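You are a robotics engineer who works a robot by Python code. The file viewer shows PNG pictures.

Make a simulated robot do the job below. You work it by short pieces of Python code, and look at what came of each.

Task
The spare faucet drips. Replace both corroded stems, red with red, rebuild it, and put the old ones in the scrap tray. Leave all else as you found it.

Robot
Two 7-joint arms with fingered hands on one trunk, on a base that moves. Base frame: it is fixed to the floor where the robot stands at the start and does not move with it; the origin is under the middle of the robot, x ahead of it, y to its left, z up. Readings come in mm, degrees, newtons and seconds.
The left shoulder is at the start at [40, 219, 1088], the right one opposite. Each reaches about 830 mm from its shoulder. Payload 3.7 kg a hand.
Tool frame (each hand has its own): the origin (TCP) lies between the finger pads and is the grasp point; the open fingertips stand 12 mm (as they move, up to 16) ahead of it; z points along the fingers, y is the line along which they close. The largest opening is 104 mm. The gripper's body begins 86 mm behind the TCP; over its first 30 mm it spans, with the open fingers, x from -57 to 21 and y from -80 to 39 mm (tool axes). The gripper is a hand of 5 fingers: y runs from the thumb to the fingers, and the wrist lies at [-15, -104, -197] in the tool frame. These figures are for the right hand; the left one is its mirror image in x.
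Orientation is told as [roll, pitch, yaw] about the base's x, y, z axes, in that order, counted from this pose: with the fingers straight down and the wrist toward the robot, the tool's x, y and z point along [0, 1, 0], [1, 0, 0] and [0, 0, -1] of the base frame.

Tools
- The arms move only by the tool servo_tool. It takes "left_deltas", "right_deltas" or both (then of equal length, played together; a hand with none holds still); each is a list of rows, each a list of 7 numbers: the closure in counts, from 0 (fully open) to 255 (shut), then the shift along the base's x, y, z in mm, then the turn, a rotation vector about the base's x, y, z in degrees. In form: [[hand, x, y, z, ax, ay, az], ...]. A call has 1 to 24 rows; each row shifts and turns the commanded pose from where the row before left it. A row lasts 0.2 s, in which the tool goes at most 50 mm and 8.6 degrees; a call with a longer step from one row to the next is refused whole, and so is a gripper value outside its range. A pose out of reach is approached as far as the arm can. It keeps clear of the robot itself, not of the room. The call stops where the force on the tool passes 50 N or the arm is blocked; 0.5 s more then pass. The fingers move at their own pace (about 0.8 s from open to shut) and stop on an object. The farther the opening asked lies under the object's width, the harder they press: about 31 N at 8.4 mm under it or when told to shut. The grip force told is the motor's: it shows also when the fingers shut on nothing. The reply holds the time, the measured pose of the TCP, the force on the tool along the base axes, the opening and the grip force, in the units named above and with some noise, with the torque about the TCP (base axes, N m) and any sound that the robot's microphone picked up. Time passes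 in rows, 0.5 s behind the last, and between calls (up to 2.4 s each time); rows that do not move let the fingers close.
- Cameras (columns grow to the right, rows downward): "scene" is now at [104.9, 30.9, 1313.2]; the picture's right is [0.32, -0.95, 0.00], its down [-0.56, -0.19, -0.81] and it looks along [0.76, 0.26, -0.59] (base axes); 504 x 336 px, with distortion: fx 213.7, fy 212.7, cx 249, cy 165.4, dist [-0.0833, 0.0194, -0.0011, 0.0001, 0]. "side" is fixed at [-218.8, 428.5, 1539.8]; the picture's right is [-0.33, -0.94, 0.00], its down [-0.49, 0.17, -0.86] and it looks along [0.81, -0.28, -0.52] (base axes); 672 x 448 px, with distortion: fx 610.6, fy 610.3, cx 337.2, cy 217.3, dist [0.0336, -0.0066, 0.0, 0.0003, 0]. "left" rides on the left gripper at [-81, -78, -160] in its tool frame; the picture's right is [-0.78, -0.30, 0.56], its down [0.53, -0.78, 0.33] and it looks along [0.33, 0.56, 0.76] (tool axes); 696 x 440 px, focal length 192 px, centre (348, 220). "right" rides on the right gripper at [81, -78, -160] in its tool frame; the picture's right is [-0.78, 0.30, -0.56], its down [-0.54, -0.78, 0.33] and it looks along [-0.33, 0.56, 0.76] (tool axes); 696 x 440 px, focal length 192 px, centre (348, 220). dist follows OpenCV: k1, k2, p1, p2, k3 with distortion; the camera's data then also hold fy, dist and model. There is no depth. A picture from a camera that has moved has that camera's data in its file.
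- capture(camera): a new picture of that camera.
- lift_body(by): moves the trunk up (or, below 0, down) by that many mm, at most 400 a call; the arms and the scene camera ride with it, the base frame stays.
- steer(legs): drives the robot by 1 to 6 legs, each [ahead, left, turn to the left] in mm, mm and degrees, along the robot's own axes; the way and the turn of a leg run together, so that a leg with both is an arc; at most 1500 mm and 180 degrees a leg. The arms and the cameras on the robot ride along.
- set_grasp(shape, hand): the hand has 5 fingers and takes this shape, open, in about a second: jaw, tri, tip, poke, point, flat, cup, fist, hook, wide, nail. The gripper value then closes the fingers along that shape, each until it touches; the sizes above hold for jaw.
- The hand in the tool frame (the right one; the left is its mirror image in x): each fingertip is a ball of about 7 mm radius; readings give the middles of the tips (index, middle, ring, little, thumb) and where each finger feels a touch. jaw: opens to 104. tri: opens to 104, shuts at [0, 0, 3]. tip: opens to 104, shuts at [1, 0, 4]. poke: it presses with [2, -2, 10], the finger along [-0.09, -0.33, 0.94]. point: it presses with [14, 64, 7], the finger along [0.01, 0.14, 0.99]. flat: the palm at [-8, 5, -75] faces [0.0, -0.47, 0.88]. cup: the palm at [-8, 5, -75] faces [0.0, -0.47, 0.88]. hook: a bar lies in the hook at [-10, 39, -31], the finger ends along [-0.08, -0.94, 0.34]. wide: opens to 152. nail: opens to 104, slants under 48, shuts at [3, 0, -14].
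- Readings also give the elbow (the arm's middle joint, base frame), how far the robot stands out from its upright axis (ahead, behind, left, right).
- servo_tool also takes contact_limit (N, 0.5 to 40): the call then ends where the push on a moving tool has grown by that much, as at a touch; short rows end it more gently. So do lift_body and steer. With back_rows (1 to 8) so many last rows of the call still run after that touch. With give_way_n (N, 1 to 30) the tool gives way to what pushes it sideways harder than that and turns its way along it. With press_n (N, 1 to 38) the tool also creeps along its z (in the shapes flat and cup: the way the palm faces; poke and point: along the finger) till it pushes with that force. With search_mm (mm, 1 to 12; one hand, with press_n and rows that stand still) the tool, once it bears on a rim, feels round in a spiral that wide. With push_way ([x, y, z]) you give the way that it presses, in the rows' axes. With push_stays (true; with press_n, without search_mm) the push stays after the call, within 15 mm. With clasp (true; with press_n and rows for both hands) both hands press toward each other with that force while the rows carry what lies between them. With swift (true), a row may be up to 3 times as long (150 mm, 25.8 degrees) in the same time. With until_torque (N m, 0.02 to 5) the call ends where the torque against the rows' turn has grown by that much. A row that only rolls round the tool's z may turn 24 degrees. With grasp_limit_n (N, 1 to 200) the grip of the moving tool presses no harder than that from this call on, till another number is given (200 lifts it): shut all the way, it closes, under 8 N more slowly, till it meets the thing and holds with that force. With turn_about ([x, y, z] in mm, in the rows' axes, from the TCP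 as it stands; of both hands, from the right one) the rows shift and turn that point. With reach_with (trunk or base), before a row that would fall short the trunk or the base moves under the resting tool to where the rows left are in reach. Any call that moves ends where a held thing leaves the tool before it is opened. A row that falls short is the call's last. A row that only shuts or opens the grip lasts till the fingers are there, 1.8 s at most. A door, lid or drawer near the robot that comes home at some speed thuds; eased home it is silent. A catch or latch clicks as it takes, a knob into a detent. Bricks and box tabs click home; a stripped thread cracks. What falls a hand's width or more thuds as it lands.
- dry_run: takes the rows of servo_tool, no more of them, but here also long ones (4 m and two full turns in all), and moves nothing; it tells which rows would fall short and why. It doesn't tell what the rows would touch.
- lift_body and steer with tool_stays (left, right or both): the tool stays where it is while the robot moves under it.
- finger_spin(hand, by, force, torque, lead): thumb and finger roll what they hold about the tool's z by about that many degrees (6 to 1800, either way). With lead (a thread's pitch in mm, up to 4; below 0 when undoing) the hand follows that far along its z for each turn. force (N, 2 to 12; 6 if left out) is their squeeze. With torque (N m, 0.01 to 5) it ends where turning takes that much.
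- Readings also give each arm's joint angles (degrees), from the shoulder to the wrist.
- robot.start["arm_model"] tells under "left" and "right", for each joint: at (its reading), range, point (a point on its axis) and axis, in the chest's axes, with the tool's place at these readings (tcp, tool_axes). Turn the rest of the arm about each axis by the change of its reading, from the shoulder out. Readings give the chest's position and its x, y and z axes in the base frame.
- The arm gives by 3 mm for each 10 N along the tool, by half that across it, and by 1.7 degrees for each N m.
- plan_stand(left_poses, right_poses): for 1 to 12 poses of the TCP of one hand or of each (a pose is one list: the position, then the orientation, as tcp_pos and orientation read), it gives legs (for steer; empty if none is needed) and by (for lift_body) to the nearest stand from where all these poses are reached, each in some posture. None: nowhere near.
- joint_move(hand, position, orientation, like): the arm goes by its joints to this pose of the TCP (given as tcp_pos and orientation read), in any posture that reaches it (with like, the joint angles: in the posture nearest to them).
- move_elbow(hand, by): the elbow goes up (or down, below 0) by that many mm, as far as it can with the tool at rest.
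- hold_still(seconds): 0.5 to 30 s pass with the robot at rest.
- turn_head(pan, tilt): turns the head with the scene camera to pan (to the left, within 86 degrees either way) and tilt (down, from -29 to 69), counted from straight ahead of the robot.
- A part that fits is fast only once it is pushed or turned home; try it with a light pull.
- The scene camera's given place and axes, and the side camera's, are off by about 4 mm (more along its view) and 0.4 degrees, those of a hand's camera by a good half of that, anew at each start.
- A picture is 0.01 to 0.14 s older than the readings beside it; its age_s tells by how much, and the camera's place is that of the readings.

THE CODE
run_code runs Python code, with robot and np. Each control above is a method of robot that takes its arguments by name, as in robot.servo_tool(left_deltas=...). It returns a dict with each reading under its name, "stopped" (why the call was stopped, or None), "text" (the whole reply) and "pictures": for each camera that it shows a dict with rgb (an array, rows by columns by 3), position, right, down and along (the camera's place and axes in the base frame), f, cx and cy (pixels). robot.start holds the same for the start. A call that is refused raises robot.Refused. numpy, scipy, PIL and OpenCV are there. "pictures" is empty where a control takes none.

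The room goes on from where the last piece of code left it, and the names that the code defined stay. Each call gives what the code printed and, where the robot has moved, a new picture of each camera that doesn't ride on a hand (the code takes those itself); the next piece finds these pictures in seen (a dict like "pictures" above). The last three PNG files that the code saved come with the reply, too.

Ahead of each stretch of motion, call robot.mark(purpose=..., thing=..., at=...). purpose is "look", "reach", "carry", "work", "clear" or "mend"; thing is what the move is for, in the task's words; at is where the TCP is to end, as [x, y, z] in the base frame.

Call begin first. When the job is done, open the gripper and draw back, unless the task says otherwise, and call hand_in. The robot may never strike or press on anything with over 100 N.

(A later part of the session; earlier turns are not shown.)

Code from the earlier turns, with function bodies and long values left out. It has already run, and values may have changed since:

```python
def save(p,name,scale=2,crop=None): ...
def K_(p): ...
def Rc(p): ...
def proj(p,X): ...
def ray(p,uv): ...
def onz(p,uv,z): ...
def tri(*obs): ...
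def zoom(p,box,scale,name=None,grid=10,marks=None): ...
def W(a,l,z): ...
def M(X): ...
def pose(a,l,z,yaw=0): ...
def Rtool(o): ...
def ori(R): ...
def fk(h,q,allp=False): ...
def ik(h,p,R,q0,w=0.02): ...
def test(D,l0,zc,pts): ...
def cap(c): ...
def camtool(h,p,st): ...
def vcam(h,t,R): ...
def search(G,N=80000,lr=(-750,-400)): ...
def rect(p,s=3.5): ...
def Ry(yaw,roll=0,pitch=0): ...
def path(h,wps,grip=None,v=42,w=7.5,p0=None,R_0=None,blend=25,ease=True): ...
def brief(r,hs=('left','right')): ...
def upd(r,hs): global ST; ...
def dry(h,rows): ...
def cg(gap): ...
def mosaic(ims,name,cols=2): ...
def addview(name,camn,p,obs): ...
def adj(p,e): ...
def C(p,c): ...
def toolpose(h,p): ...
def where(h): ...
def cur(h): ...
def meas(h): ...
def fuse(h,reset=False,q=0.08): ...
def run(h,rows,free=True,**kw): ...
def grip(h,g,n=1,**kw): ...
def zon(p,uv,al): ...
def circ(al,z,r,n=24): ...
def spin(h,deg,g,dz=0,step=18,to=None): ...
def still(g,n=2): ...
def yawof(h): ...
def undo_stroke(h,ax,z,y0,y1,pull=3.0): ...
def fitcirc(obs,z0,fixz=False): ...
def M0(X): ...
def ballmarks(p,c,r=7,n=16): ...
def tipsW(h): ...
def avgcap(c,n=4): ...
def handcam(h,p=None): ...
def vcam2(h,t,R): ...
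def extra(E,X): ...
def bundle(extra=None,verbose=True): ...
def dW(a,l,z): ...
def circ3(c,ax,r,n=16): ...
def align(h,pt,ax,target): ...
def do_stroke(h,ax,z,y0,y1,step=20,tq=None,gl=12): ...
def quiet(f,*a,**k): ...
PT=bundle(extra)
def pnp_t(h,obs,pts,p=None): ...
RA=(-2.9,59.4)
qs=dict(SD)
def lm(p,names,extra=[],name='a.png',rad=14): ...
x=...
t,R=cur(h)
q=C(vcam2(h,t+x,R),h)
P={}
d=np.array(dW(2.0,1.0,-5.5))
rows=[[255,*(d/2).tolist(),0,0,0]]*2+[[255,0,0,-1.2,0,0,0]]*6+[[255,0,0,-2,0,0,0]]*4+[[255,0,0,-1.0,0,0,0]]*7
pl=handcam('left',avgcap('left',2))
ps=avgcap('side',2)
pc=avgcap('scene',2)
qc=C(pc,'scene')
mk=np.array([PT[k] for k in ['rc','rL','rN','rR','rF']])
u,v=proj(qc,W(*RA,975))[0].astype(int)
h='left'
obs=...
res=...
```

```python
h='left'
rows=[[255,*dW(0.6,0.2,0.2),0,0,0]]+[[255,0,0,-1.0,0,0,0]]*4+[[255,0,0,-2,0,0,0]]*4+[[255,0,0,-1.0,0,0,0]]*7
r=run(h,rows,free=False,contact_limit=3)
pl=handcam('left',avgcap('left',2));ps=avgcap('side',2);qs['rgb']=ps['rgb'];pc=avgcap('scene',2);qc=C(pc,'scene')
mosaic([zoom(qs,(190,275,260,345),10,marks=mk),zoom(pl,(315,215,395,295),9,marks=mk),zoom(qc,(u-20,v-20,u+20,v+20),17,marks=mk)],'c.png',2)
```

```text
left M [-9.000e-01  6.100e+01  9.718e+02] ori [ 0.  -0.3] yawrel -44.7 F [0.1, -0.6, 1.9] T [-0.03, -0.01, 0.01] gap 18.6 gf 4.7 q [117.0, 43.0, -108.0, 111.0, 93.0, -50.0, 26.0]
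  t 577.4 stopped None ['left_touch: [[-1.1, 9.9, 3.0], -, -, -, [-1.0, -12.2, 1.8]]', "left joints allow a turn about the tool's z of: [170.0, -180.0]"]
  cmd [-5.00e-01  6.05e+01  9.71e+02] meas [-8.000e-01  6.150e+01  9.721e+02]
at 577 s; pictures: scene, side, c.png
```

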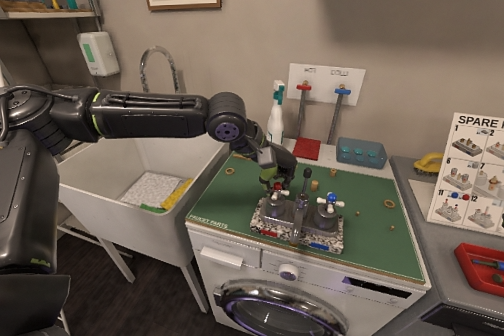

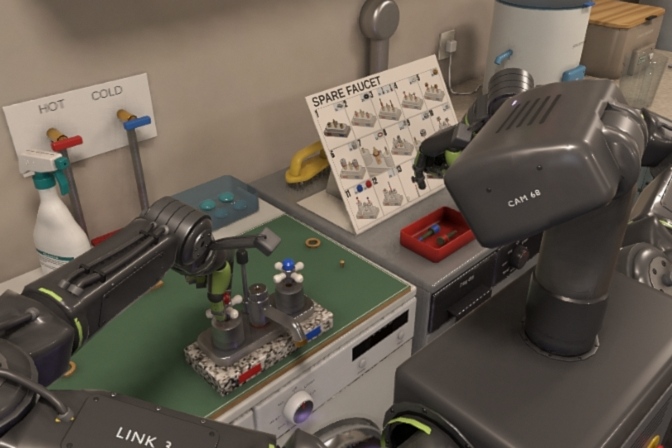

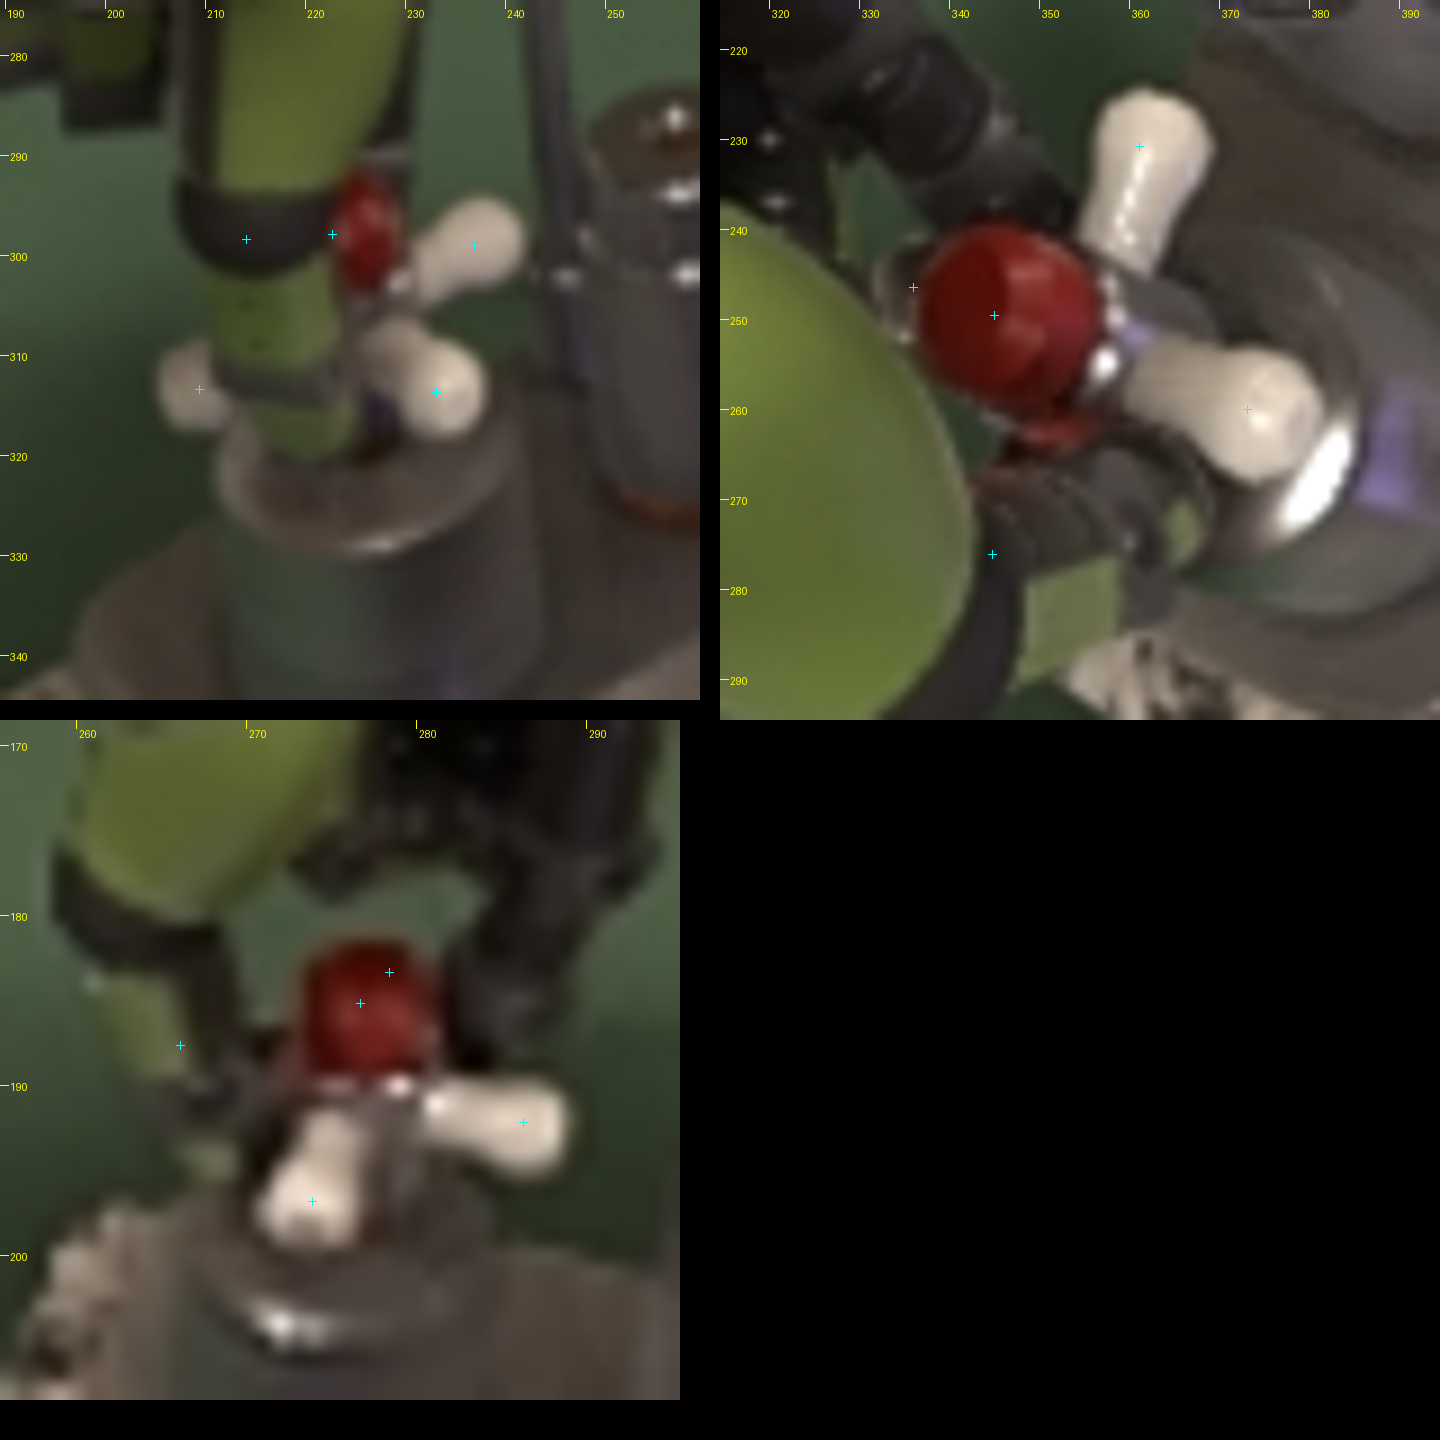

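```python
h='left';t,R=cur(h)
robot.mark(purpose='work',thing='red handle',at=(t+[0,0,-1.5]).round(0).tolist())
r=run(h,[[255,0,0,-0.7,0,0,0]]*3,free=False,contact_limit=3)
t,R=cur(h)
park=W(-70,270,1050)
robot.mark(purpose='clear',thing='red handle',at=park.round(0).tolist())
rows=[[cg(30),0,0,0.8,0,0,0],[cg(42),0,0,0,0,0,0]]
rows+=path(h,[(t+[0,0,48],None),(W(-15,100,1040),Ry(-40)),(park,Ry(-15))],grip=lambda s:cg(46+max(0,s-0.3)*40),v=30,p0=t+[0,0,.8],R_0=R)
r=run(h,rows)
ps=avgcap('side',4);qs['rgb']=ps['rgb'];pc=avgcap('scene',3);qc=C(pc,'scene')
p0=robot.start['pictures']['side']
box=(180,235,340,395)
mosaic([zoom(p0,box,4.4),zoom(qs,box,4.4)],'c.png',2)
save(ps,'b.png',2)
```

```text
left M [-8.000e-01  6.120e+01  9.715e+02] ori [ 0.  -0.2] yawrel -44.7 F [-1.1, -0.8, 1.8] T [0.01, 0.0, -0.02] gap 17.6 gf 9.9 q [117.0, 43.0, -108.0, 111.0, 93.0, -50.0, 26.0]
  t 579.0 stopped stopped in row 3 (left hand): the force on the tool changed by as much as was asked; the commanded pose now lies on the row's line, as far along as the tool got ['left_touch: [[-0.8, 9.9, 3.4], -, -, -, [-1.6, -12.3, 2.1]]', "left joints allow a turn about the tool's z of: [170.0, -180.0]", "stopped in row 3 (left hand): the force on the tool changed by as much as was asked; the commanded pose now lies on the row's line, as far along as the tool got"]
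  est [-7.000e-01  6.170e+01  9.717e+02] [ 0.02 -0.22] -44.67 innov [-0.2  1.1  2.9] [-0.  0.  0.]
left M [ -69.2  268.5 1049. ] ori [ 0.  -0.1] yawrel -15.0 F [-0.1, 0.1, -0.2] T [-0.02, -0.02, -0.03] gap 72.6 gf 0.1 q [136.0, 77.0, -106.0, 123.0, 95.0, -77.0, 32.0]
  t 583.5 stopped None ["left joints allow a turn about the tool's z of: [180.0, -150.0]"]
  est [ -70.   269.5 1049.3] [ 0.03 -0.05] -15.03 innov [ 0.1 -0.9 -1.3] [ 0.1 -0.1 -0.1]
at 584 s; pictures: scene, side, c.png, b.png
```

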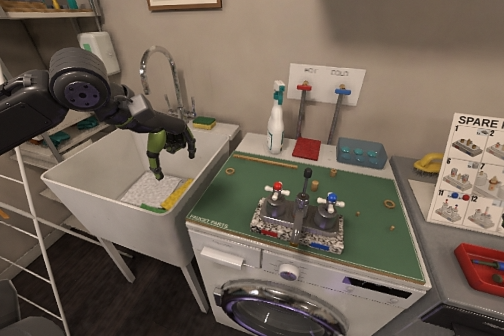

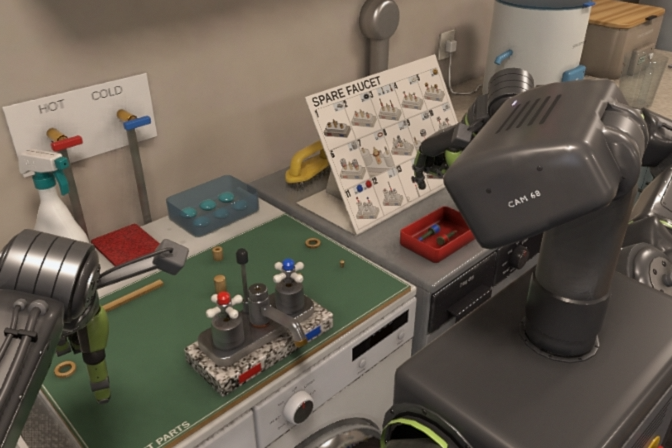

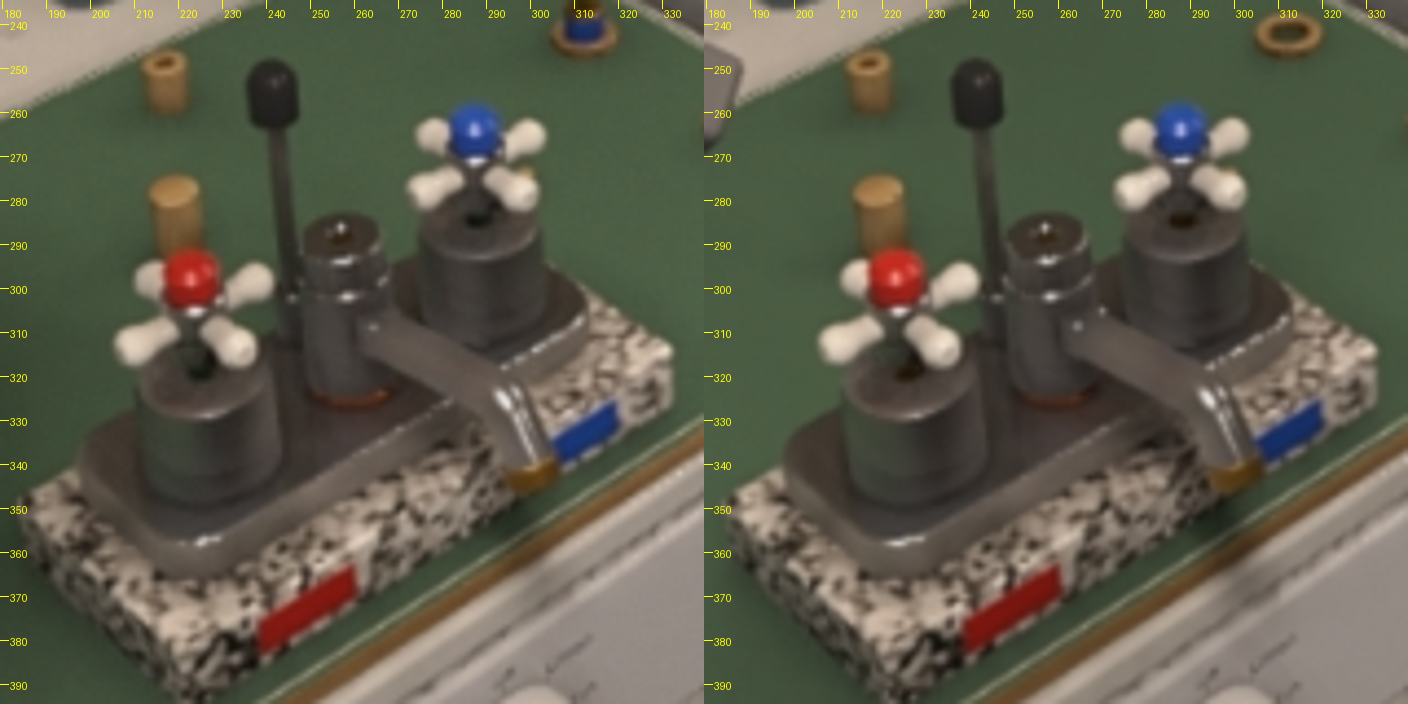

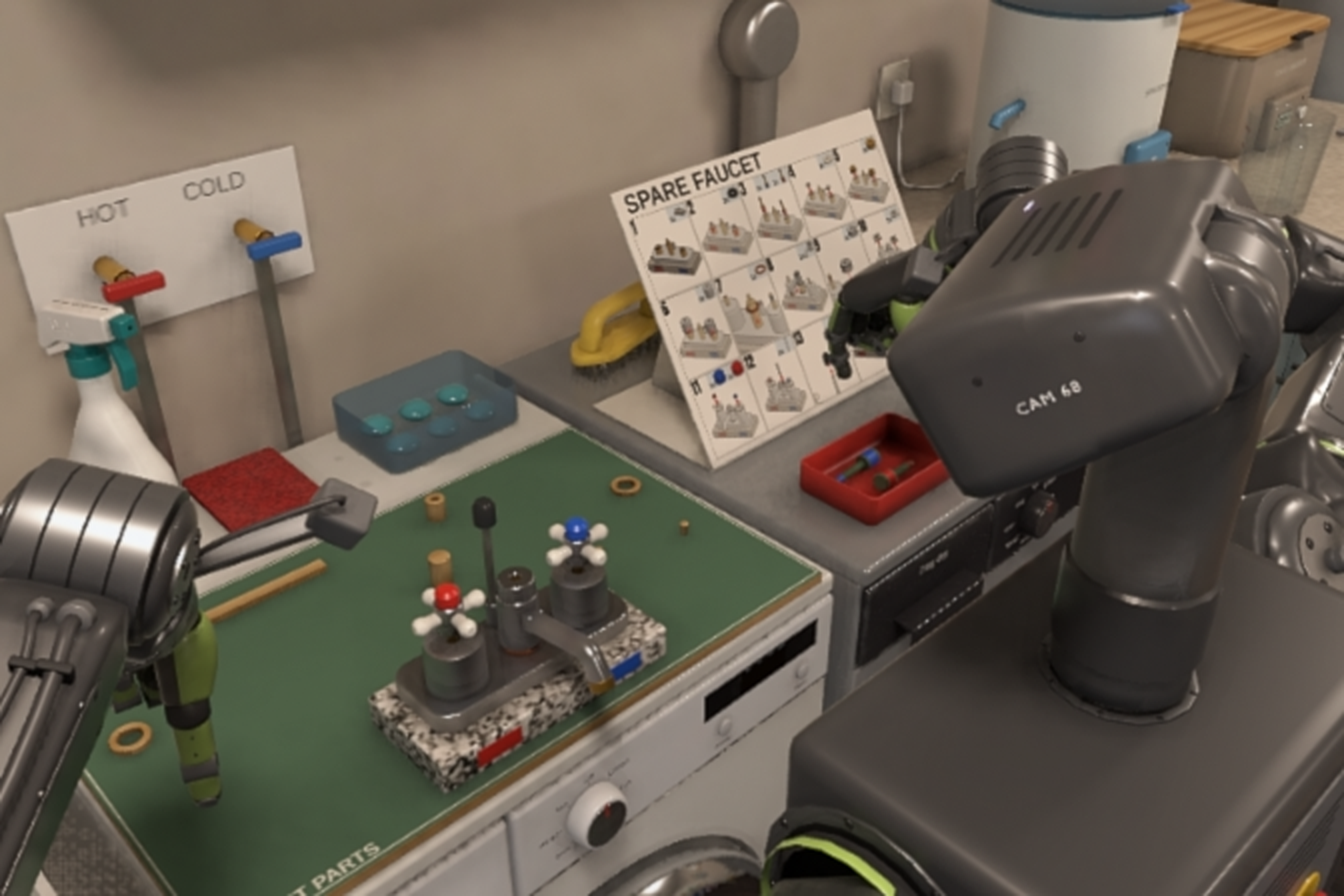

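```python
import cv2
A0=np.asarray(p0['rgb']).astype(np.float32);A1=np.asarray(ps['rgb']).astype(np.float32)
def shift(box):
    a=cv2.cvtColor(A0[box[1]:box[3],box[0]:box[2]],cv2.COLOR_RGB2GRAY);b=cv2.cvtColor(A1[box[1]:box[3],box[0]:box[2]],cv2.COLOR_RGB2GRAY)
    Wm=np.eye(2,3,dtype=np.float32)
    try:
        cc,Wm=cv2.findTransformECC(a,b,Wm,cv2.MOTION_TRANSLATION,(3,100,1e-5),None,1);return round(cc,3),Wm[:,2].round(2)
    except Exception as e: return 'x'
for k,b in {'red handle':(203,289,243,318),'blue handle':(270,256,305,283),'red bell':(208,318,245,352),'blue bell':(272,283,305,314),'spout':(246,280,306,348),'knob':(232,245,252,270),'slab':(200,360,270,395),'tray':(398,244,445,264),'board':(305,60,410,150)}.items(): print(k,shift(b))
mosaic([zoom(p0,(0,0,672,448),1.05,grid=0),zoom(ps,(0,0,672,448),1.05,grid=0),zoom(ps,(390,195,490,265),7)],'c.png',2)
pr=cap('right');save(pr,'b.png',1.7)
```

```text
red handle (0.988, array([ 0.08, -0.2 ], dtype=float32))
blue handle (0.973, array([ 0.5 , -0.19], dtype=float32))
red bell (0.885, array([0.39, 0.12], dtype=float32))
blue bell (0.888, array([0.28, 0.08], dtype=float32))
spout (0.948, array([ 0.13, -0.12], dtype=float32))
knob (0.963, array([ 0.15, -0.18], dtype=float32))
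slab (0.98, array([ 0.2 , -0.16], dtype=float32))
tray (0.847, array([-0.34,  0.02], dtype=float32))
board (0.881, array([0.  , 0.02], dtype=float32))
at 584 s; pictures: c.png, b.png
```

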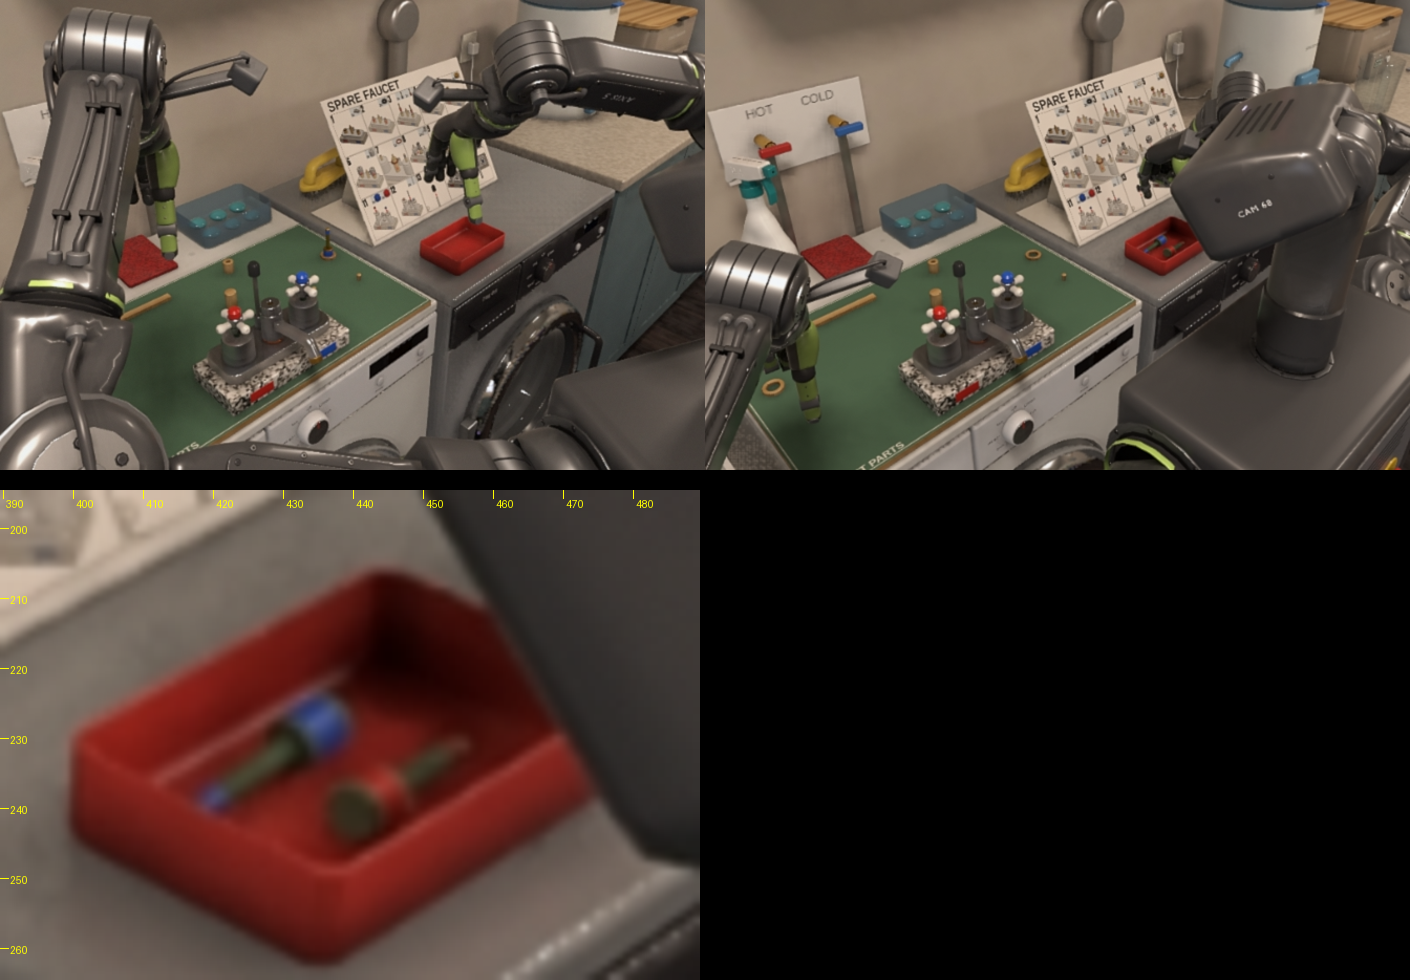

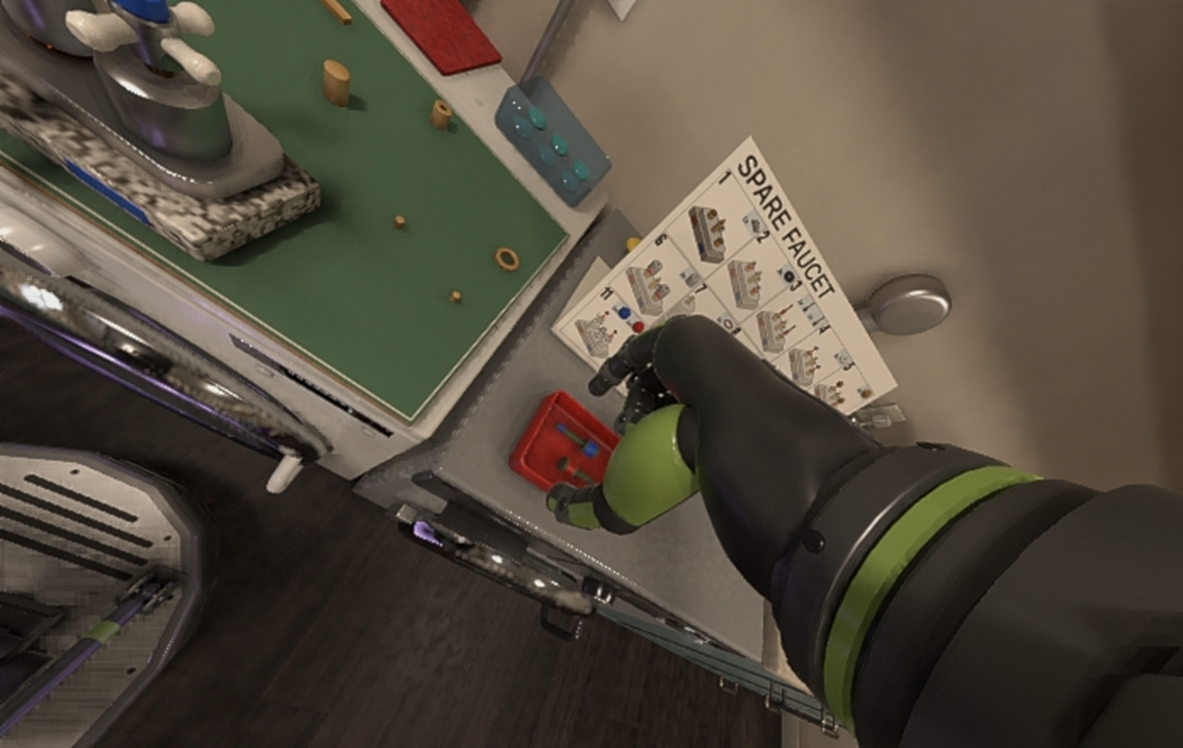

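Request:
hand_in()

```text
Handed in.
```

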